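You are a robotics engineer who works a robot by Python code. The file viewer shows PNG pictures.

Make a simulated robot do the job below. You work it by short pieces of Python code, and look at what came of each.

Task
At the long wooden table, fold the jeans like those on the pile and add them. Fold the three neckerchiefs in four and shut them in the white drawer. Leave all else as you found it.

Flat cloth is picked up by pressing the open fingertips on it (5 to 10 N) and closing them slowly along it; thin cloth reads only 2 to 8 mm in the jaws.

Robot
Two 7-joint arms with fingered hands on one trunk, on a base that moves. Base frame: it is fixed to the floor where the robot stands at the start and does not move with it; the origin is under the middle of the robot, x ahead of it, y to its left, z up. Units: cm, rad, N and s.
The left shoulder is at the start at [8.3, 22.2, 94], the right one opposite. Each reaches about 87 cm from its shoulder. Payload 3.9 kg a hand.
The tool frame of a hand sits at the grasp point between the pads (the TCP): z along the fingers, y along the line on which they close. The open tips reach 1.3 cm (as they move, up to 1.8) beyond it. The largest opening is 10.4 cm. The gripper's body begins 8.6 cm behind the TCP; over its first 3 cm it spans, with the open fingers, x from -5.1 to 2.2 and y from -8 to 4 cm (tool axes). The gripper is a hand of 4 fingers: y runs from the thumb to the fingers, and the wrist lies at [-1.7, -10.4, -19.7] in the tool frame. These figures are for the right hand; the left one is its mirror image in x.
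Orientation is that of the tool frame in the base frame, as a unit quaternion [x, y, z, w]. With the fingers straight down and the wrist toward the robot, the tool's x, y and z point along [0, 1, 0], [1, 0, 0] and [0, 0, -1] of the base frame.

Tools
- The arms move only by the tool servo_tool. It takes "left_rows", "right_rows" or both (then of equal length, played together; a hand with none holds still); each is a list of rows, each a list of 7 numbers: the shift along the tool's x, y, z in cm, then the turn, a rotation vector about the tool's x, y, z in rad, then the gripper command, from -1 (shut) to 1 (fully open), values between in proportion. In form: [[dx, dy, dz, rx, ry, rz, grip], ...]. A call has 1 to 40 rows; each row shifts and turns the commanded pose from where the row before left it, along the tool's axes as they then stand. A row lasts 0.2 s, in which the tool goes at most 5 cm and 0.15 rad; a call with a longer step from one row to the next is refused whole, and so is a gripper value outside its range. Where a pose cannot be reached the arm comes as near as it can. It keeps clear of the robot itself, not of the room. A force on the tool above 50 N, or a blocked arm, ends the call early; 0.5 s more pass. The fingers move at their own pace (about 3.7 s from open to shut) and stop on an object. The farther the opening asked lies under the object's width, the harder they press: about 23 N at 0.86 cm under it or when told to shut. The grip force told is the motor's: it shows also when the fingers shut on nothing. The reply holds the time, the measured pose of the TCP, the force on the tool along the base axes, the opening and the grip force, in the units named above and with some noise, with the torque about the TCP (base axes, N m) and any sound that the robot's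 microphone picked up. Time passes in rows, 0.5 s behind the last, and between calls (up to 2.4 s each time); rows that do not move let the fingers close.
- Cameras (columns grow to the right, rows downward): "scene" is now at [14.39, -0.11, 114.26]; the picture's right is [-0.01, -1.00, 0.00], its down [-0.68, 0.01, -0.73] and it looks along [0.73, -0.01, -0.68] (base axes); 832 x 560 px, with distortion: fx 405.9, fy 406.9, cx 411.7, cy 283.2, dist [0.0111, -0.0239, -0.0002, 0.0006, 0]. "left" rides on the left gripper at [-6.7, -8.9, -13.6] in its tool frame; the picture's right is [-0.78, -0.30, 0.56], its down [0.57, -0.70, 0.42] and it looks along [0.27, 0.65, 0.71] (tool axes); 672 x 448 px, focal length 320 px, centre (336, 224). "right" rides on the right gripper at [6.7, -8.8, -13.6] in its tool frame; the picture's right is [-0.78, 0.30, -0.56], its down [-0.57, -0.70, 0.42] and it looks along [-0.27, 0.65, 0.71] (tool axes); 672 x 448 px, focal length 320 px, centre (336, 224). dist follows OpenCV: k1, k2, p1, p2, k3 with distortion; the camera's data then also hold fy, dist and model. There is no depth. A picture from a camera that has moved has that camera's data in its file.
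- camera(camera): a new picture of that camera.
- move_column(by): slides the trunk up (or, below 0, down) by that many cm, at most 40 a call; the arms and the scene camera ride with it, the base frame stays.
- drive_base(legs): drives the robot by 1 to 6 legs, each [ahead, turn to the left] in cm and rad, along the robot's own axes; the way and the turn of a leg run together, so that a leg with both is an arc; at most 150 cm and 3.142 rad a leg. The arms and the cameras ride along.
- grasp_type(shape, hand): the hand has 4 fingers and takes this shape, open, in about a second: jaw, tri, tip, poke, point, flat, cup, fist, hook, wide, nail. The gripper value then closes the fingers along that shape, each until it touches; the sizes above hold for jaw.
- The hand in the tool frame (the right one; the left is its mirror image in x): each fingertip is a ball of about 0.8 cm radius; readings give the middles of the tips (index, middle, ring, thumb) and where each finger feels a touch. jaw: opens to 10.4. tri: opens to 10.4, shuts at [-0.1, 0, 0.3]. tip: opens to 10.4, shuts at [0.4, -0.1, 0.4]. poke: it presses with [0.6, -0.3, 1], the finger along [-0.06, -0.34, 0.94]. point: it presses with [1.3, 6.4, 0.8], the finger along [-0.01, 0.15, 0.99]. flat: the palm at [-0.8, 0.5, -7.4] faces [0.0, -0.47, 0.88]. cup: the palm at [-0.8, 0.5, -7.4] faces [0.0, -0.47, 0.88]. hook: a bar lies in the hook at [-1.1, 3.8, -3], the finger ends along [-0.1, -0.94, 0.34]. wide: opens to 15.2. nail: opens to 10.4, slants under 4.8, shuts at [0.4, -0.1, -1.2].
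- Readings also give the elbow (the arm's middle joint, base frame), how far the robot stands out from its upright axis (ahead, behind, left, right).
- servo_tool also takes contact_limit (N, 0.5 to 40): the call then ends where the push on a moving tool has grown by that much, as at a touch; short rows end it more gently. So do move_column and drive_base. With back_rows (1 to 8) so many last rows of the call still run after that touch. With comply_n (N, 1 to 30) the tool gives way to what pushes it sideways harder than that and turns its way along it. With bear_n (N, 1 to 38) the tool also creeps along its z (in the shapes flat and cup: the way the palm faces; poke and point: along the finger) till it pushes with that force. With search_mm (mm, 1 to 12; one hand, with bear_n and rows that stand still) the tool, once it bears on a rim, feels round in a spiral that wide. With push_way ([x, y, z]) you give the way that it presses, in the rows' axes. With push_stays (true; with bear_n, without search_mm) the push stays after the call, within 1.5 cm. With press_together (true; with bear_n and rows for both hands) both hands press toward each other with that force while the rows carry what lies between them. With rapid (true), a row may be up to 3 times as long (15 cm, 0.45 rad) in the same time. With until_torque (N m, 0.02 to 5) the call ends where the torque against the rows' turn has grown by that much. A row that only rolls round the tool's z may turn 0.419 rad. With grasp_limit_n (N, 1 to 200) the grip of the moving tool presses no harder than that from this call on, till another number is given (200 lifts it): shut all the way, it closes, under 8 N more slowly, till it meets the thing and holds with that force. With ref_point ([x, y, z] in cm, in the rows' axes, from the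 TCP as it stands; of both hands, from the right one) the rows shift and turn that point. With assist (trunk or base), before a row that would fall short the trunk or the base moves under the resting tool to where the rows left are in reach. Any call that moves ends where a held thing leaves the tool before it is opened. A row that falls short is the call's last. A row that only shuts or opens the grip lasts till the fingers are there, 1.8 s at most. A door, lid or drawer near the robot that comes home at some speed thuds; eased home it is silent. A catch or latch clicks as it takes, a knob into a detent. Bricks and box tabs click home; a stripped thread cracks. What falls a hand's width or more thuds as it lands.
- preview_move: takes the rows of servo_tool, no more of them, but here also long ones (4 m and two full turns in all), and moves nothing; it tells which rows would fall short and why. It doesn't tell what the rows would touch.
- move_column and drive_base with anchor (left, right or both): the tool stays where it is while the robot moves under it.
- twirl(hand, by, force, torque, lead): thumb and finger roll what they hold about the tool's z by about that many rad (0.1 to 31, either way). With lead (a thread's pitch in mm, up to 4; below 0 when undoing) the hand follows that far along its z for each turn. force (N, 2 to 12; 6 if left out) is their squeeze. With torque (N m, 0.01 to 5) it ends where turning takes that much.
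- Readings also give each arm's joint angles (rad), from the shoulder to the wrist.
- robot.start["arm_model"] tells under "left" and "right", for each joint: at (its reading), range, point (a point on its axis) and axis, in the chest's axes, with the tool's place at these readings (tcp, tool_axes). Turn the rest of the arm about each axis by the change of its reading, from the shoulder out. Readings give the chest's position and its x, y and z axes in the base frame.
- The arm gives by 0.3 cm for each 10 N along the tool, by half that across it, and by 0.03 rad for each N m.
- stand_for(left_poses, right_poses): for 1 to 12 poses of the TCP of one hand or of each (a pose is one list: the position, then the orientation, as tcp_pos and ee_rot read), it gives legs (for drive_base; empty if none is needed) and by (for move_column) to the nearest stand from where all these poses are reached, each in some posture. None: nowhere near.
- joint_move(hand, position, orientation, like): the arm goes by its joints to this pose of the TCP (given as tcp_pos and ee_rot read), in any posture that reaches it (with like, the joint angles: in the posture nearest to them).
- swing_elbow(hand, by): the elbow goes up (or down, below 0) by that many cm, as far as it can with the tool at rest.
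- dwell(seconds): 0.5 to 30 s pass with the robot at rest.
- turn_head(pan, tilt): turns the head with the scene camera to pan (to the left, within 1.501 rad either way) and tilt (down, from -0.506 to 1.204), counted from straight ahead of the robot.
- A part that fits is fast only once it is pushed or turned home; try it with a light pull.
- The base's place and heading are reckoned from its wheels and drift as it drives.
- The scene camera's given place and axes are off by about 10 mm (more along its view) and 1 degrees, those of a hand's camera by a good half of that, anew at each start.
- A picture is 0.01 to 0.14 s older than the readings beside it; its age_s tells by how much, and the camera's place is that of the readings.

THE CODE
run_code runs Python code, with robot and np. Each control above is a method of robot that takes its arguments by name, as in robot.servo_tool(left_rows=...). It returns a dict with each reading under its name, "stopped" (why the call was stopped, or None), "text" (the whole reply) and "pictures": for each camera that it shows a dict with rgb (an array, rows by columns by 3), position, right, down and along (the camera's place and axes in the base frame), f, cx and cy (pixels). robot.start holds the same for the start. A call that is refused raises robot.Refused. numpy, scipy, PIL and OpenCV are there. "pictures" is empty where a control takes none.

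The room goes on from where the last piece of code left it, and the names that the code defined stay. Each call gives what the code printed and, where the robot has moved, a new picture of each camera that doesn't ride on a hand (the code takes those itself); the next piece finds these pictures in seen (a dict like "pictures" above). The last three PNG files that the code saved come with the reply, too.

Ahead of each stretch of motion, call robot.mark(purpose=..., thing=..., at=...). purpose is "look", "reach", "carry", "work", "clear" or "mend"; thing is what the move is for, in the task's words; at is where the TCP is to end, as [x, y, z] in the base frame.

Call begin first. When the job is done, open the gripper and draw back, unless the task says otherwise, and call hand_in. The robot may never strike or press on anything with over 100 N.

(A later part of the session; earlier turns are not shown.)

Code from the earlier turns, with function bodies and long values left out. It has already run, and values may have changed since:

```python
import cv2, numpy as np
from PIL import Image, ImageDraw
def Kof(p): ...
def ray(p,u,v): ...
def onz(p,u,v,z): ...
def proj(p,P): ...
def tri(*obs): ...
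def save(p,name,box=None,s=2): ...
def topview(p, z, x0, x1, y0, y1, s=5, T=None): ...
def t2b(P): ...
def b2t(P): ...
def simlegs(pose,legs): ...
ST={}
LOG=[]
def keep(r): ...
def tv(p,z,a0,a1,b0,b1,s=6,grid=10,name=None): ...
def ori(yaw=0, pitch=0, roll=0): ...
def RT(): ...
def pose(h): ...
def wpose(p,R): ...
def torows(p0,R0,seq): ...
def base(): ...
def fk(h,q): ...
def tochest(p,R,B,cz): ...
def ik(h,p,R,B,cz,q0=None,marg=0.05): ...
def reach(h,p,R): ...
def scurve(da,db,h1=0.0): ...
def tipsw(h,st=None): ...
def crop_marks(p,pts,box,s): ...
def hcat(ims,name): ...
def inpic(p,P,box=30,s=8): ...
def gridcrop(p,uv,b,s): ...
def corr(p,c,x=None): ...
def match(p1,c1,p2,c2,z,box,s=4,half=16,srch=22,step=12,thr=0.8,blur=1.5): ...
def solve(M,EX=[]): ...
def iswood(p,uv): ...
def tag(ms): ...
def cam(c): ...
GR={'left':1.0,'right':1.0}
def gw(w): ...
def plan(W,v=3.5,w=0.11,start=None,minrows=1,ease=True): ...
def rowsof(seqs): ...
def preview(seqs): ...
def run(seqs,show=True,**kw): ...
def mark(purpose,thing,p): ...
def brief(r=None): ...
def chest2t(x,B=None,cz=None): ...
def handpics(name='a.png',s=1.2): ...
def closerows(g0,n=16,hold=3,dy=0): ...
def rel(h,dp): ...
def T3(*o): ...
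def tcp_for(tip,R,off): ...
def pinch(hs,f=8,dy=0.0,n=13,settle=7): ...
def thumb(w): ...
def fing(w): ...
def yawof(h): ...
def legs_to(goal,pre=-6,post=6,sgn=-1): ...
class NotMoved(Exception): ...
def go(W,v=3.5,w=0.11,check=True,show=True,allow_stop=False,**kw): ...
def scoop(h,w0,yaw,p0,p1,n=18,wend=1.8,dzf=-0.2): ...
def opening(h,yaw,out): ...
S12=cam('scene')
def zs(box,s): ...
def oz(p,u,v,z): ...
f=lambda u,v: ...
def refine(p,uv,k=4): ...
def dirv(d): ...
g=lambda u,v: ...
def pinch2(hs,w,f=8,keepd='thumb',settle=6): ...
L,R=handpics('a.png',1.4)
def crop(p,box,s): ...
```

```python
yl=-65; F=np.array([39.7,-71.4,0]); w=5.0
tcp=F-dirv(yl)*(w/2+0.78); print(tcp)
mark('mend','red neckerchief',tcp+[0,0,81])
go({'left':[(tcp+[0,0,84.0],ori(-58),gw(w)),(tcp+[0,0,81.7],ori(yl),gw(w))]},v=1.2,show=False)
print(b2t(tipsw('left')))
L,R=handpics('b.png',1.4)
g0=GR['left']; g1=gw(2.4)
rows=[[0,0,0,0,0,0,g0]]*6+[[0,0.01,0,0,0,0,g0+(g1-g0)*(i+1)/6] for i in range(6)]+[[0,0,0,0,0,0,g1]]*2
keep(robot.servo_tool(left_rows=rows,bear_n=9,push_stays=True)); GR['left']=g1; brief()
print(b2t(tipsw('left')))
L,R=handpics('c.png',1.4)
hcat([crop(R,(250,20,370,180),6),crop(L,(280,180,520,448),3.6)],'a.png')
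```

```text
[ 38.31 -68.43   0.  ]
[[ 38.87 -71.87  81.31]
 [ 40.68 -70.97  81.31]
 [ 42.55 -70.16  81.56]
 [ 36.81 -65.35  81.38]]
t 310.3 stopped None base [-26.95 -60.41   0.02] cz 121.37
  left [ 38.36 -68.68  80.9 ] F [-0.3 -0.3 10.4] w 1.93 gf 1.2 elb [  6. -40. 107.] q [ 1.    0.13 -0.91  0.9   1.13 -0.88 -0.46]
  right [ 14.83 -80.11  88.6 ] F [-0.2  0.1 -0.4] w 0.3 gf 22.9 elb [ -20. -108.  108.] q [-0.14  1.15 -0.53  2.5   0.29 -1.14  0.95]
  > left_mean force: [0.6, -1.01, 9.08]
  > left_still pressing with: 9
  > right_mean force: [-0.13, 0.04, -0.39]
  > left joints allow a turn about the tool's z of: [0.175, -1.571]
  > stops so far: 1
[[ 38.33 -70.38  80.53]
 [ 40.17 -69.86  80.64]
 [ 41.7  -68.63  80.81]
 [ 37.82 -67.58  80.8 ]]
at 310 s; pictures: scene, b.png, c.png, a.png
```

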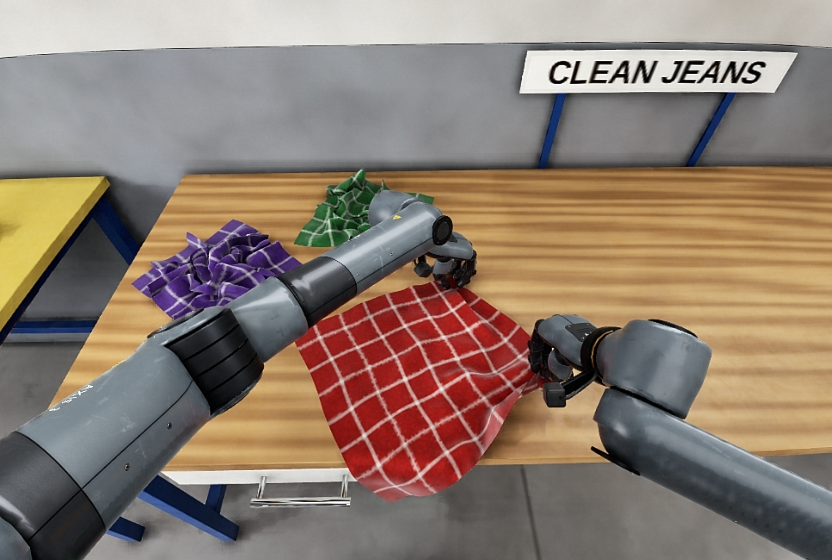

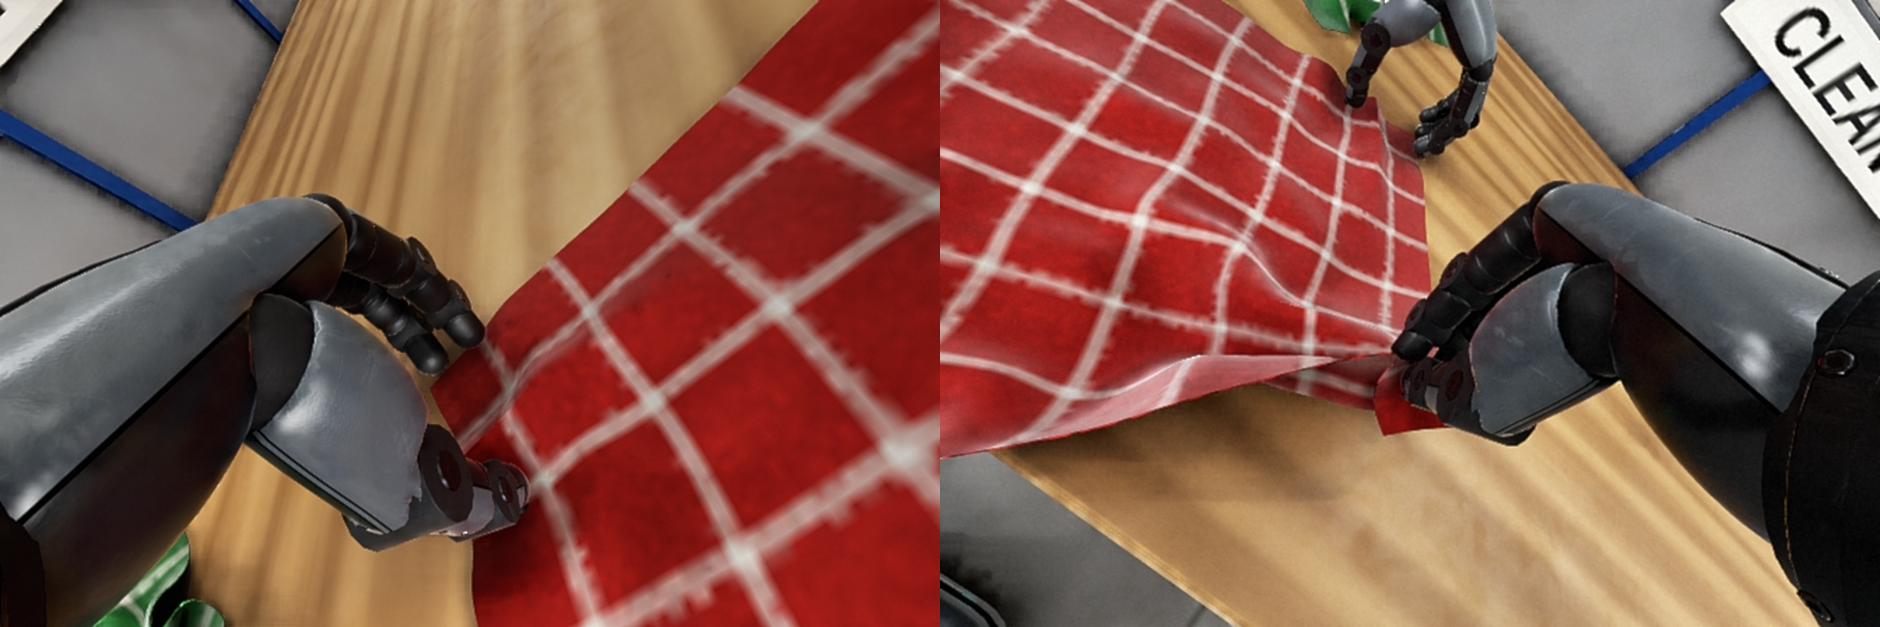

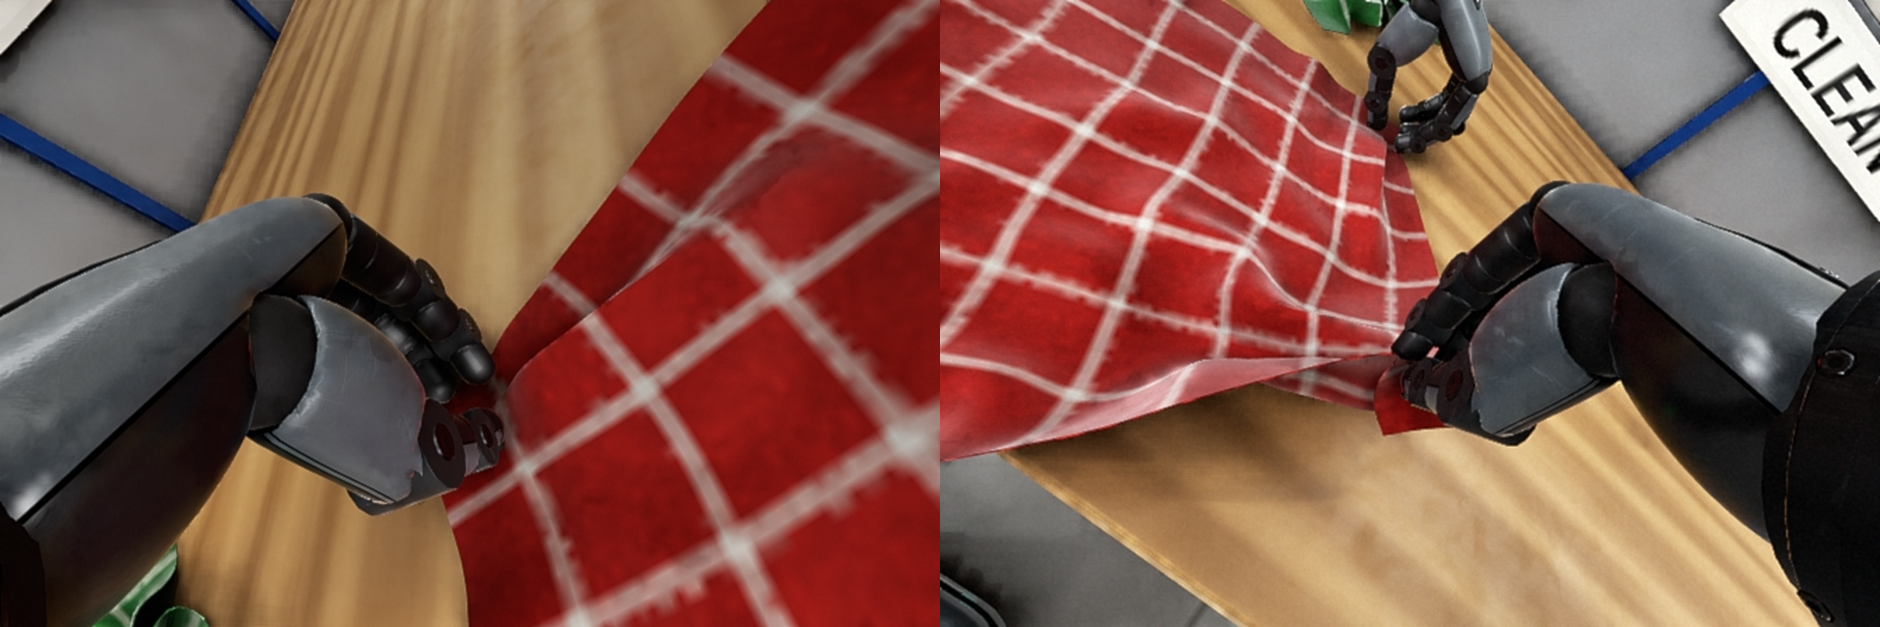

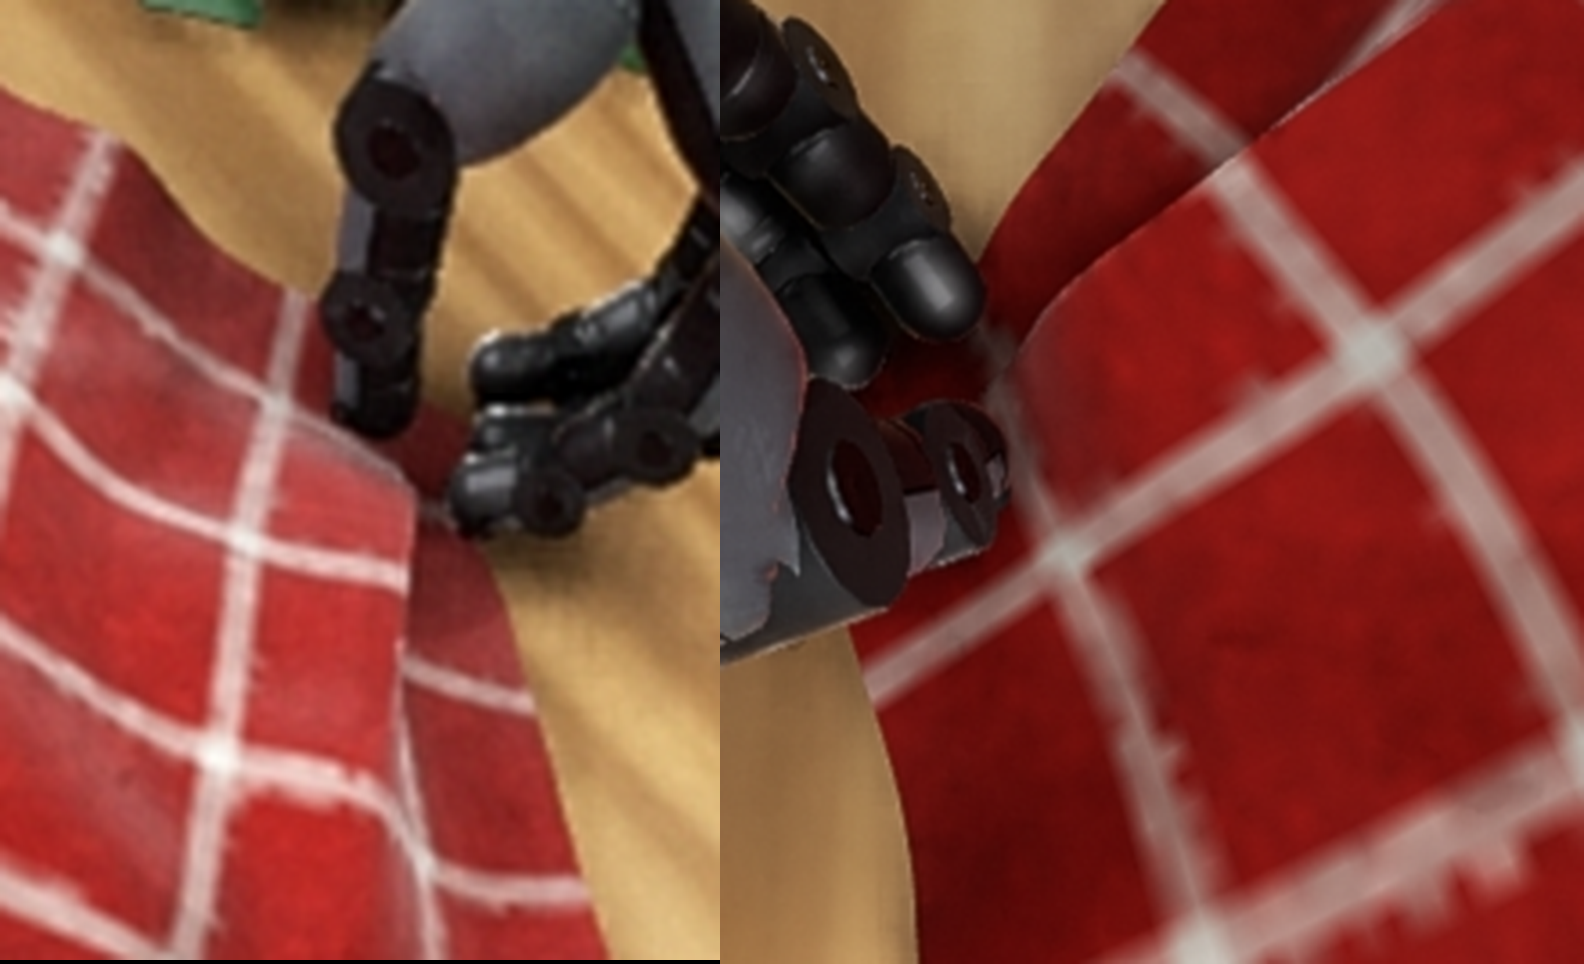

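```python
fr=zs((250,20),6); fl_=zs((280,180),3.6); fl=lambda u,v:fl_(u-720,v)
for nm,(r,l) in dict(x1_85=((272,405),(1065,555)),x2_85=((243,545),(1372,352)),crest1=((410,482),(1005,385)),crest2=((405,580),(1222,178)),edge2=((530,702),(1125,58))).items():
    print(nm,T3((R,*fr(*r)),(L,*fl(*l))))
for p,fz,o in((R,6,(250,20)),(L,3.6,(280,180))):
    print((proj(p,tipsw('left'))-o)*fz)
S=cam('scene'); save(S,'s.png',(400,230,500,310),11)
print(ST['left_fingertips'])
```

```text
x1_85 (array([ 36.52, -66.46,  79.87]), [0.25, 0.25])
x2_85 (array([ 32.07, -68.51,  80.44]), [0.2, 0.2])
crest1 (array([ 37.56, -69.1 ,  80.08]), [0.05, 0.05])
crest2 (array([ 33.45, -70.86,  81.39]), [0.14, 0.14])
edge2 (array([ 35.2 , -73.94,  80.32]), [0.21, 0.21])
[[484.99 498.46]
 [509.85 446.02]
 [504.73 373.14]
 [379.66 391.81]]
[[230.51 304.72]
 [129.37 351.56]
 [ 40.85 434.79]
 [241.17 478.45]]
[[-0.74, 1.52, 0.38], [1.15, 1.83, 0.28], [3.06, 1.36, 0.11], [-0.02, -1.23, 0.09]]
at 310 s; pictures: s.png
```

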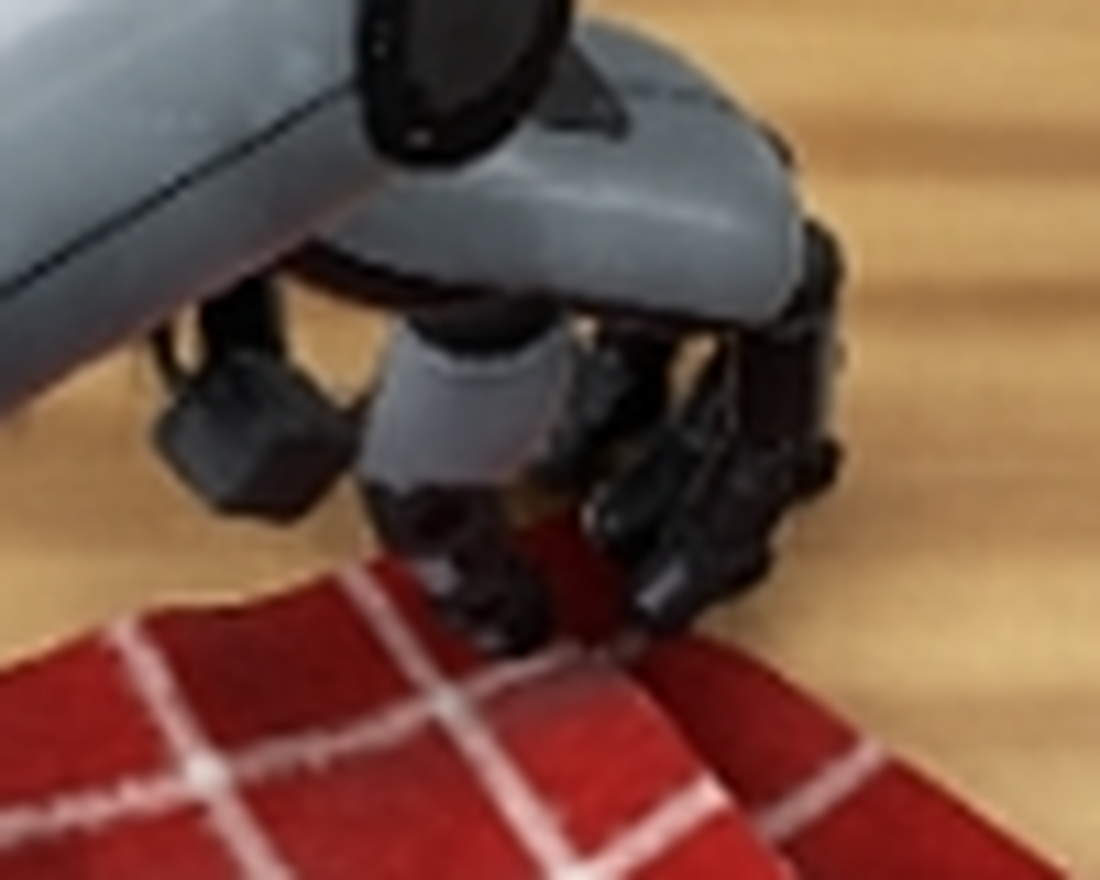

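```python
g0=GR['left']; g1=gw(4.6); n=6
rows=[[0,-1.2/n,0,0,0,0,g0+(g1-g0)*(i+1)/n] for i in range(n)]+[[0,0,0,0,0,0,g1]]*2
keep(robot.servo_tool(left_rows=rows,bear_n=6,push_stays=True)); GR['left']=g1; brief()
print(b2t(tipsw('left')))
L,R=handpics('c.png',1.4)
hcat([crop(R,(250,20,370,180),6),crop(L,(280,180,520,448),3.6)],'a.png')
S=cam('scene'); save(S,'s.png',(400,230,500,310),11)
```

```text
t 312.6 stopped None base [-26.95 -60.41   0.02] cz 121.34
  left [ 37.86 -67.63  80.92] F [ 0.5 -1.2  5.3] w 3.7 gf 0.0 elb [  6. -39. 106.] q [ 0.96  0.18 -0.91  0.99  1.12 -0.9  -0.43]
  right [ 14.88 -80.14  88.59] F [-0.1  0.  -0.3] w 0.3 gf 22.7 elb [ -20. -108.  108.] q [-0.14  1.15 -0.53  2.5   0.29 -1.14  0.95]
  > left_mean force: [0.64, -0.35, 6.89]
  > left_still pressing with: 6
  > right_mean force: [-0.14, -0.06, -0.27]
  > left joints allow a turn about the tool's z of: [0.349, -1.745]
  > stops so far: 1
[[ 38.21 -70.48  80.68]
 [ 39.88 -69.36  80.63]
 [ 41.8  -68.56  80.8 ]
 [ 36.99 -65.98  80.81]]
at 313 s; pictures: scene, c.png, a.png, s.png
```

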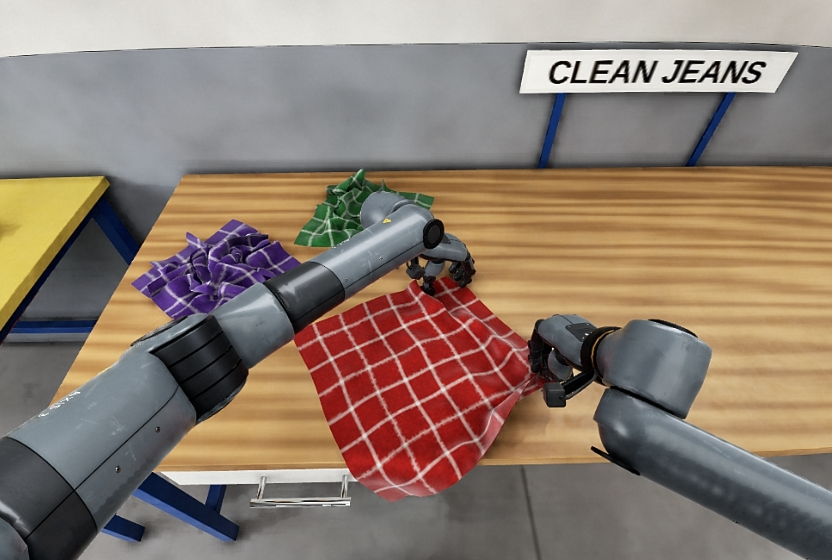

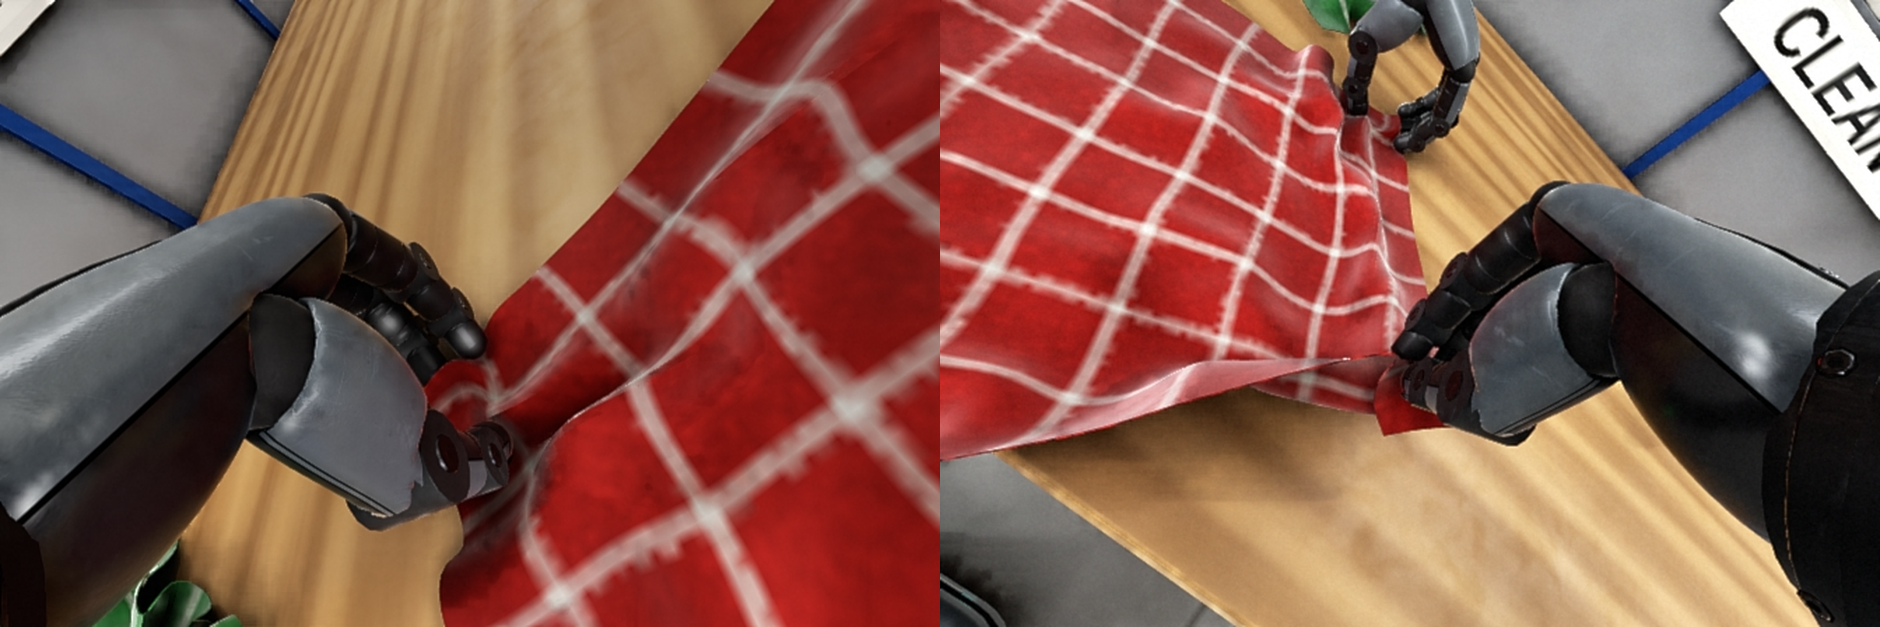

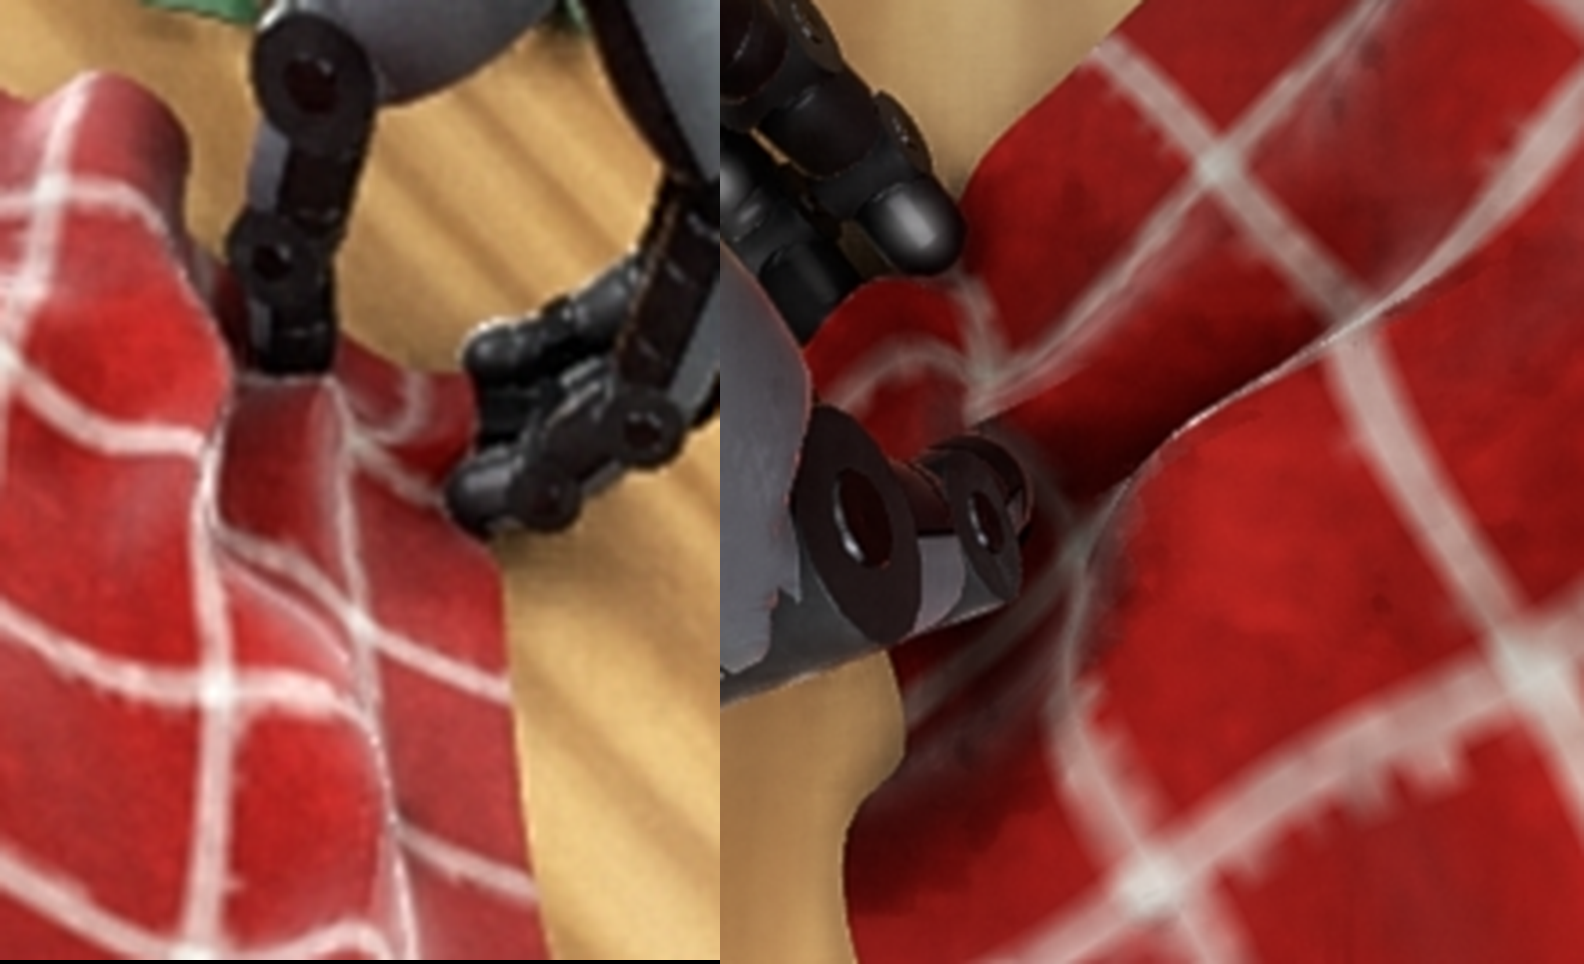

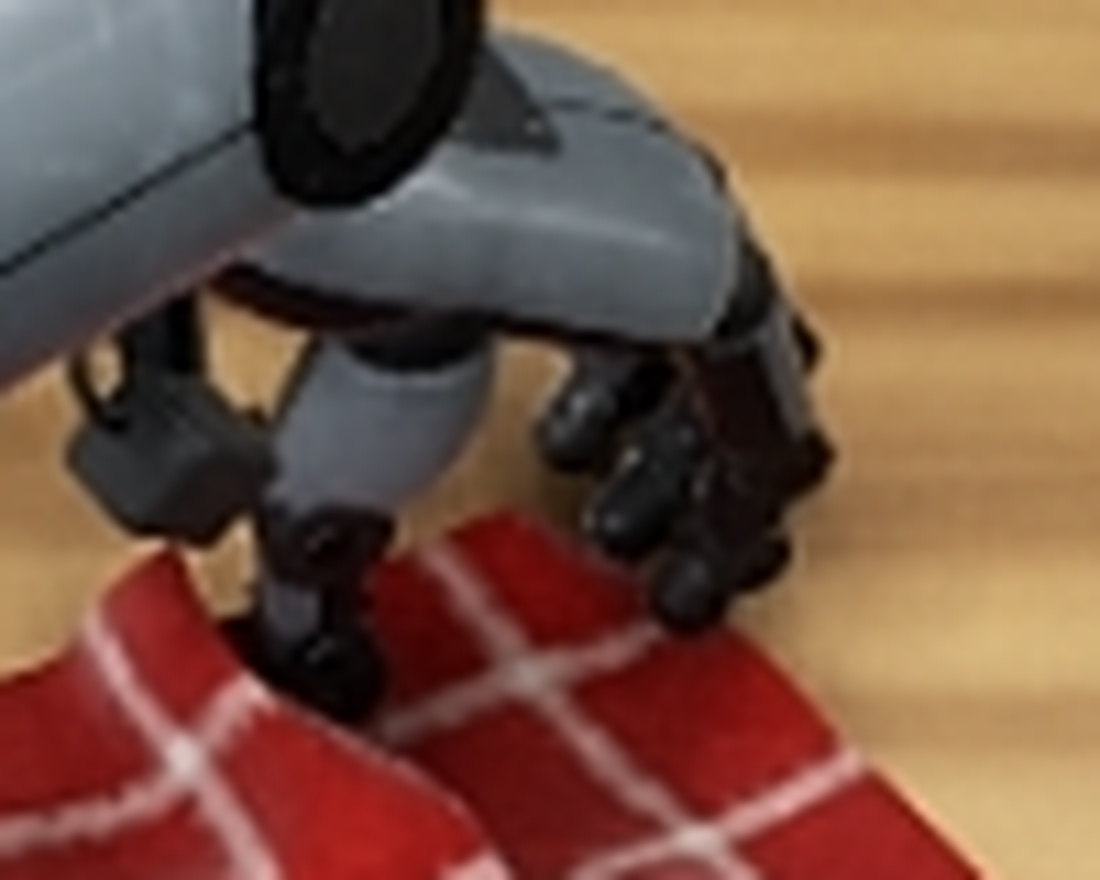

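```python
fs=zs((400,230),11)
print('corner',T3((R,*fr(470,375)),(S,*fs(515,510))))
print('cross',T3((R,*fr(352,440)),(S,*fs(525,675)),(L,*fl(988,385))), T3((R,*fr(352,440)),(S,*fs(525,675))), T3((R,*fr(352,440)),(L,*fl(988,385))))
print('side35',T3((R,*fr(412,372)),(S,*fs(428,548))))
print('edge35',T3((R,*fr(445,500)),(L,*fl(955,275))))
print('x2',T3((R,*fr(362,630)),(L,*fl(1220,168))),T3((R,*fr(362,630)),(S,*fs(705,845))))
print('ridge',T3((R,*fr(50,190)),(L,*fl(1152,890))))
for p,fz,o in((R,6,(250,20)),(L,3.6,(280,180)),(S,11,(400,230))):
    print((proj(p,tipsw('left'))-o)*fz)
```

```text
corner (array([ 41.34, -68.05,  80.31]), [0.1, 0.1])
cross (array([ 37.25, -67.94,  80.18]), [0.23, 0.12, 0.15]) (array([ 37.51, -67.86,  79.89]), [0.15, 0.15]) (array([ 37.18, -67.94,  80.16]), [0.18, 0.18])
side35 (array([ 41.94, -66.71,  78.81]), [0.33, 0.33])
edge35 (array([ 37.89, -69.9 ,  80.22]), [0.12, 0.12])
x2 (array([ 33.49, -70.86,  79.89]), [0.15, 0.15]) (array([ 33.89, -70.81,  79.57]), [0.15, 0.15])
ridge (array([ 34.44, -61.73,  81.05]), [0.17, 0.17])
[[488.26 496.52]
 [484.6  429.65]
 [502.35 366.69]
 [296.76 339.48]]
[[208.97 239.05]
 [122.2  321.5 ]
 [ 22.04 380.81]
 [259.33 515.76]]
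[[660.69 616.98]
 [591.79 548.85]
 [542.02 465.29]
 [413.51 665.39]]
at 313 s; pictures: none, as the robot has not moved
```

```python
g0=GR['left']; n=9
rows=[[0,-1.9/n,0,0,0,0,g0+(-1-g0)*(i+1)/n] for i in range(n)]+[[0,0,0,0,0,0,-1]]*3
keep(robot.servo_tool(left_rows=rows,bear_n=8,push_stays=True)); GR['left']=-1; brief()
print(b2t(tipsw('left')),ST['left_fingertips'])
L,R=handpics('c.png',1.4)
hcat([crop(R,(250,20,370,180),6),crop(L,(280,180,520,448),3.6)],'a.png')
S=cam('scene'); save(S,'s.png',(400,230,500,310),11)
```

```text
t 316.3 stopped None base [-26.95 -60.41   0.02] cz 121.35
  left [ 37.06 -65.98  80.92] F [ 0.5 -2.   8.9] w 0.55 gf 22.8 elb [  5. -37. 105.] q [ 0.91  0.24 -0.9   1.09  1.09 -0.91 -0.41]
  right [ 14.85 -80.12  88.6 ] F [-0.2 -0.  -0.2] w 0.3 gf 22.6 elb [ -20. -108.  108.] q [-0.14  1.15 -0.53  2.5   0.29 -1.14  0.95]
  > left_mean force: [1.24, -1.55, 8.73]
  > left_still pressing with: 8
  > right_mean force: [-0.08, -0.03, -0.32]
  > left joints allow a turn about the tool's z of: [0.349, -1.745]
  > stops so far: 1
[[ 36.78 -67.06  80.69]
 [ 38.51 -66.54  80.48]
 [ 40.07 -65.23  80.96]
 [ 36.92 -65.96  80.97]] [[-0.71, 0.86, 0.23], [1.08, 1.12, 0.45], [3.05, 0.58, -0.02], [-0.12, -0.07, -0.05]]
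at 316 s; pictures: scene, c.png, a.png, s.png
```

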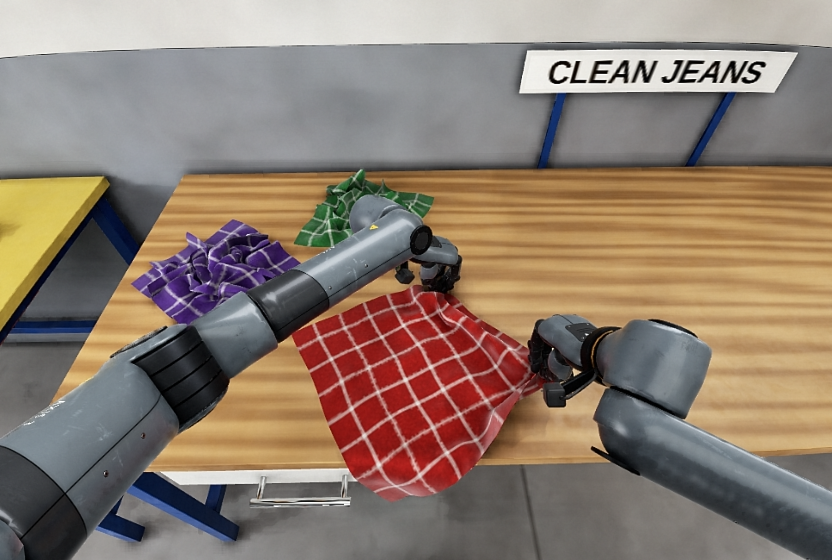

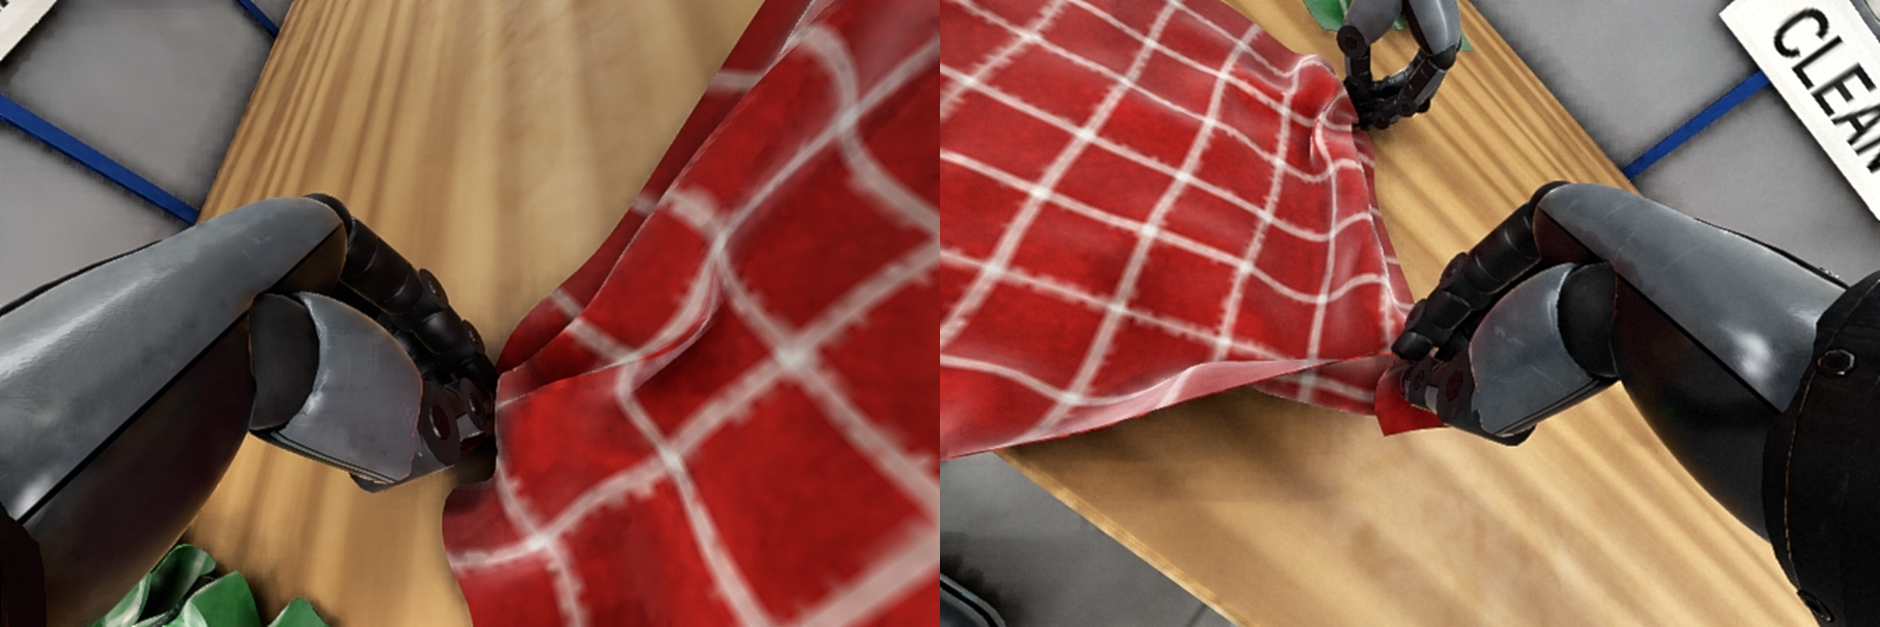

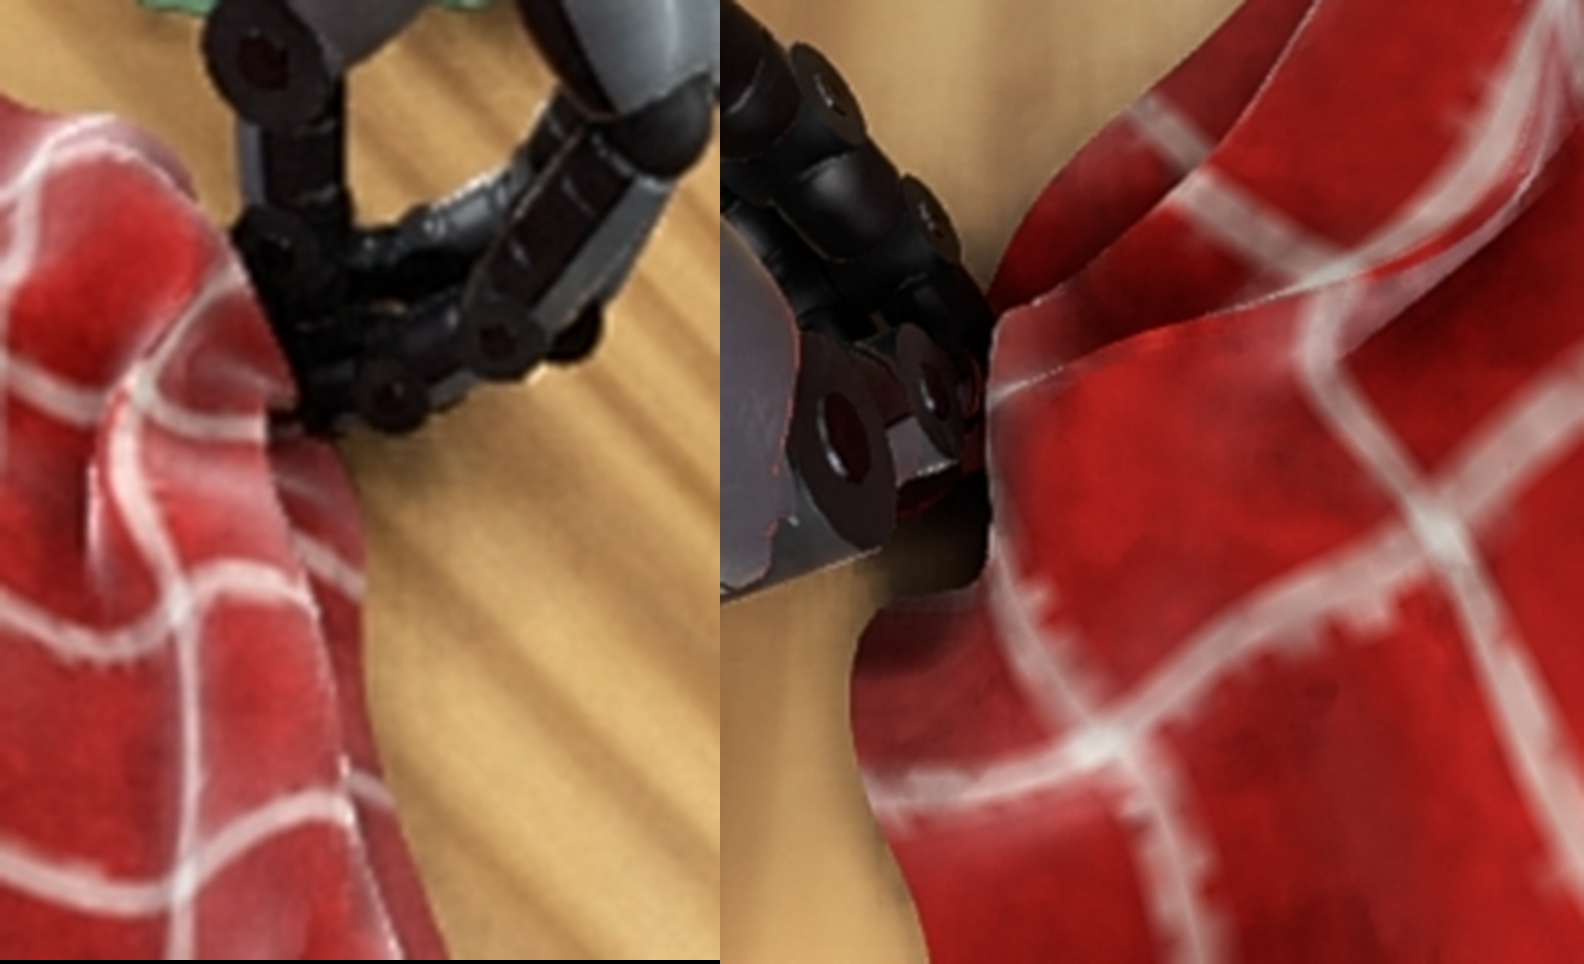

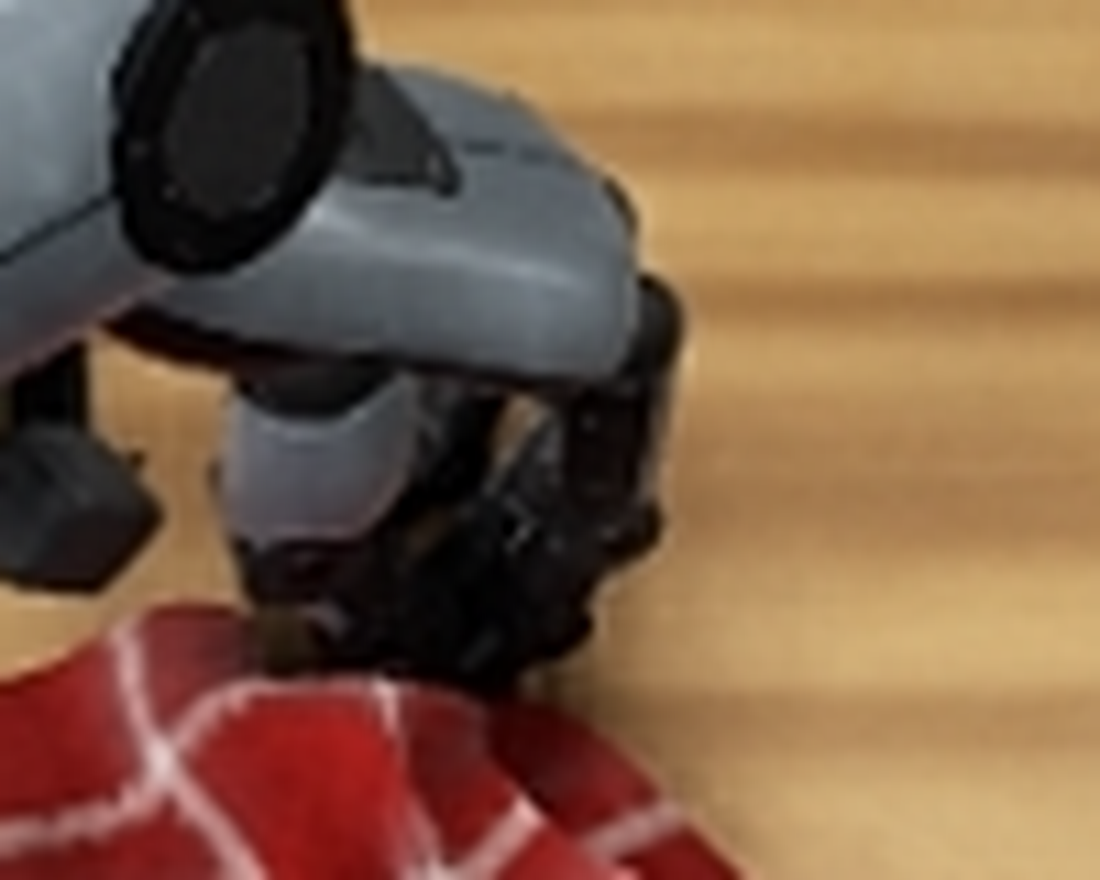

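```python
mark('work','red neckerchief',(39,-68,85))
go({'left':[(rel('left',[0.3,-0.4,2]),None,None),((39,-68,85),ori(-58),None)]},v=1.2,allow_stop=True)
L,R=handpics('c.png',1.4); print(ST['left_fingertips'])
hcat([crop(R,(250,0,370,160),6),crop(L,(280,180,520,448),3.6)],'a.png')
```

```text
t 317.8 stopped None base [-26.95 -60.41   0.02] cz 121.34
  left [ 39.   -67.8   84.34] F [-0.3  0.3 -0.1] w 0.2 gf 23.2 elb [  6. -38. 107.] q [ 0.98  0.2  -0.89  1.06  1.   -0.94 -0.21]
  right [ 14.94 -80.13  88.57] F [ 0.1  0.1 -0.4] w 0.3 gf 22.9 elb [ -20. -108.  108.] q [-0.14  1.15 -0.53  2.5   0.29 -1.14  0.95]
  > left joints allow a turn about the tool's z of: [0.349, -1.571]
  > stops so far: 1
[[-0.71, 0.86, 0.23], [1.04, 0.85, 0.35], [3.08, 0.22, -0.02], [0.02, 0.23, -0.15]]
at 318 s; pictures: scene, c.png, a.png
```

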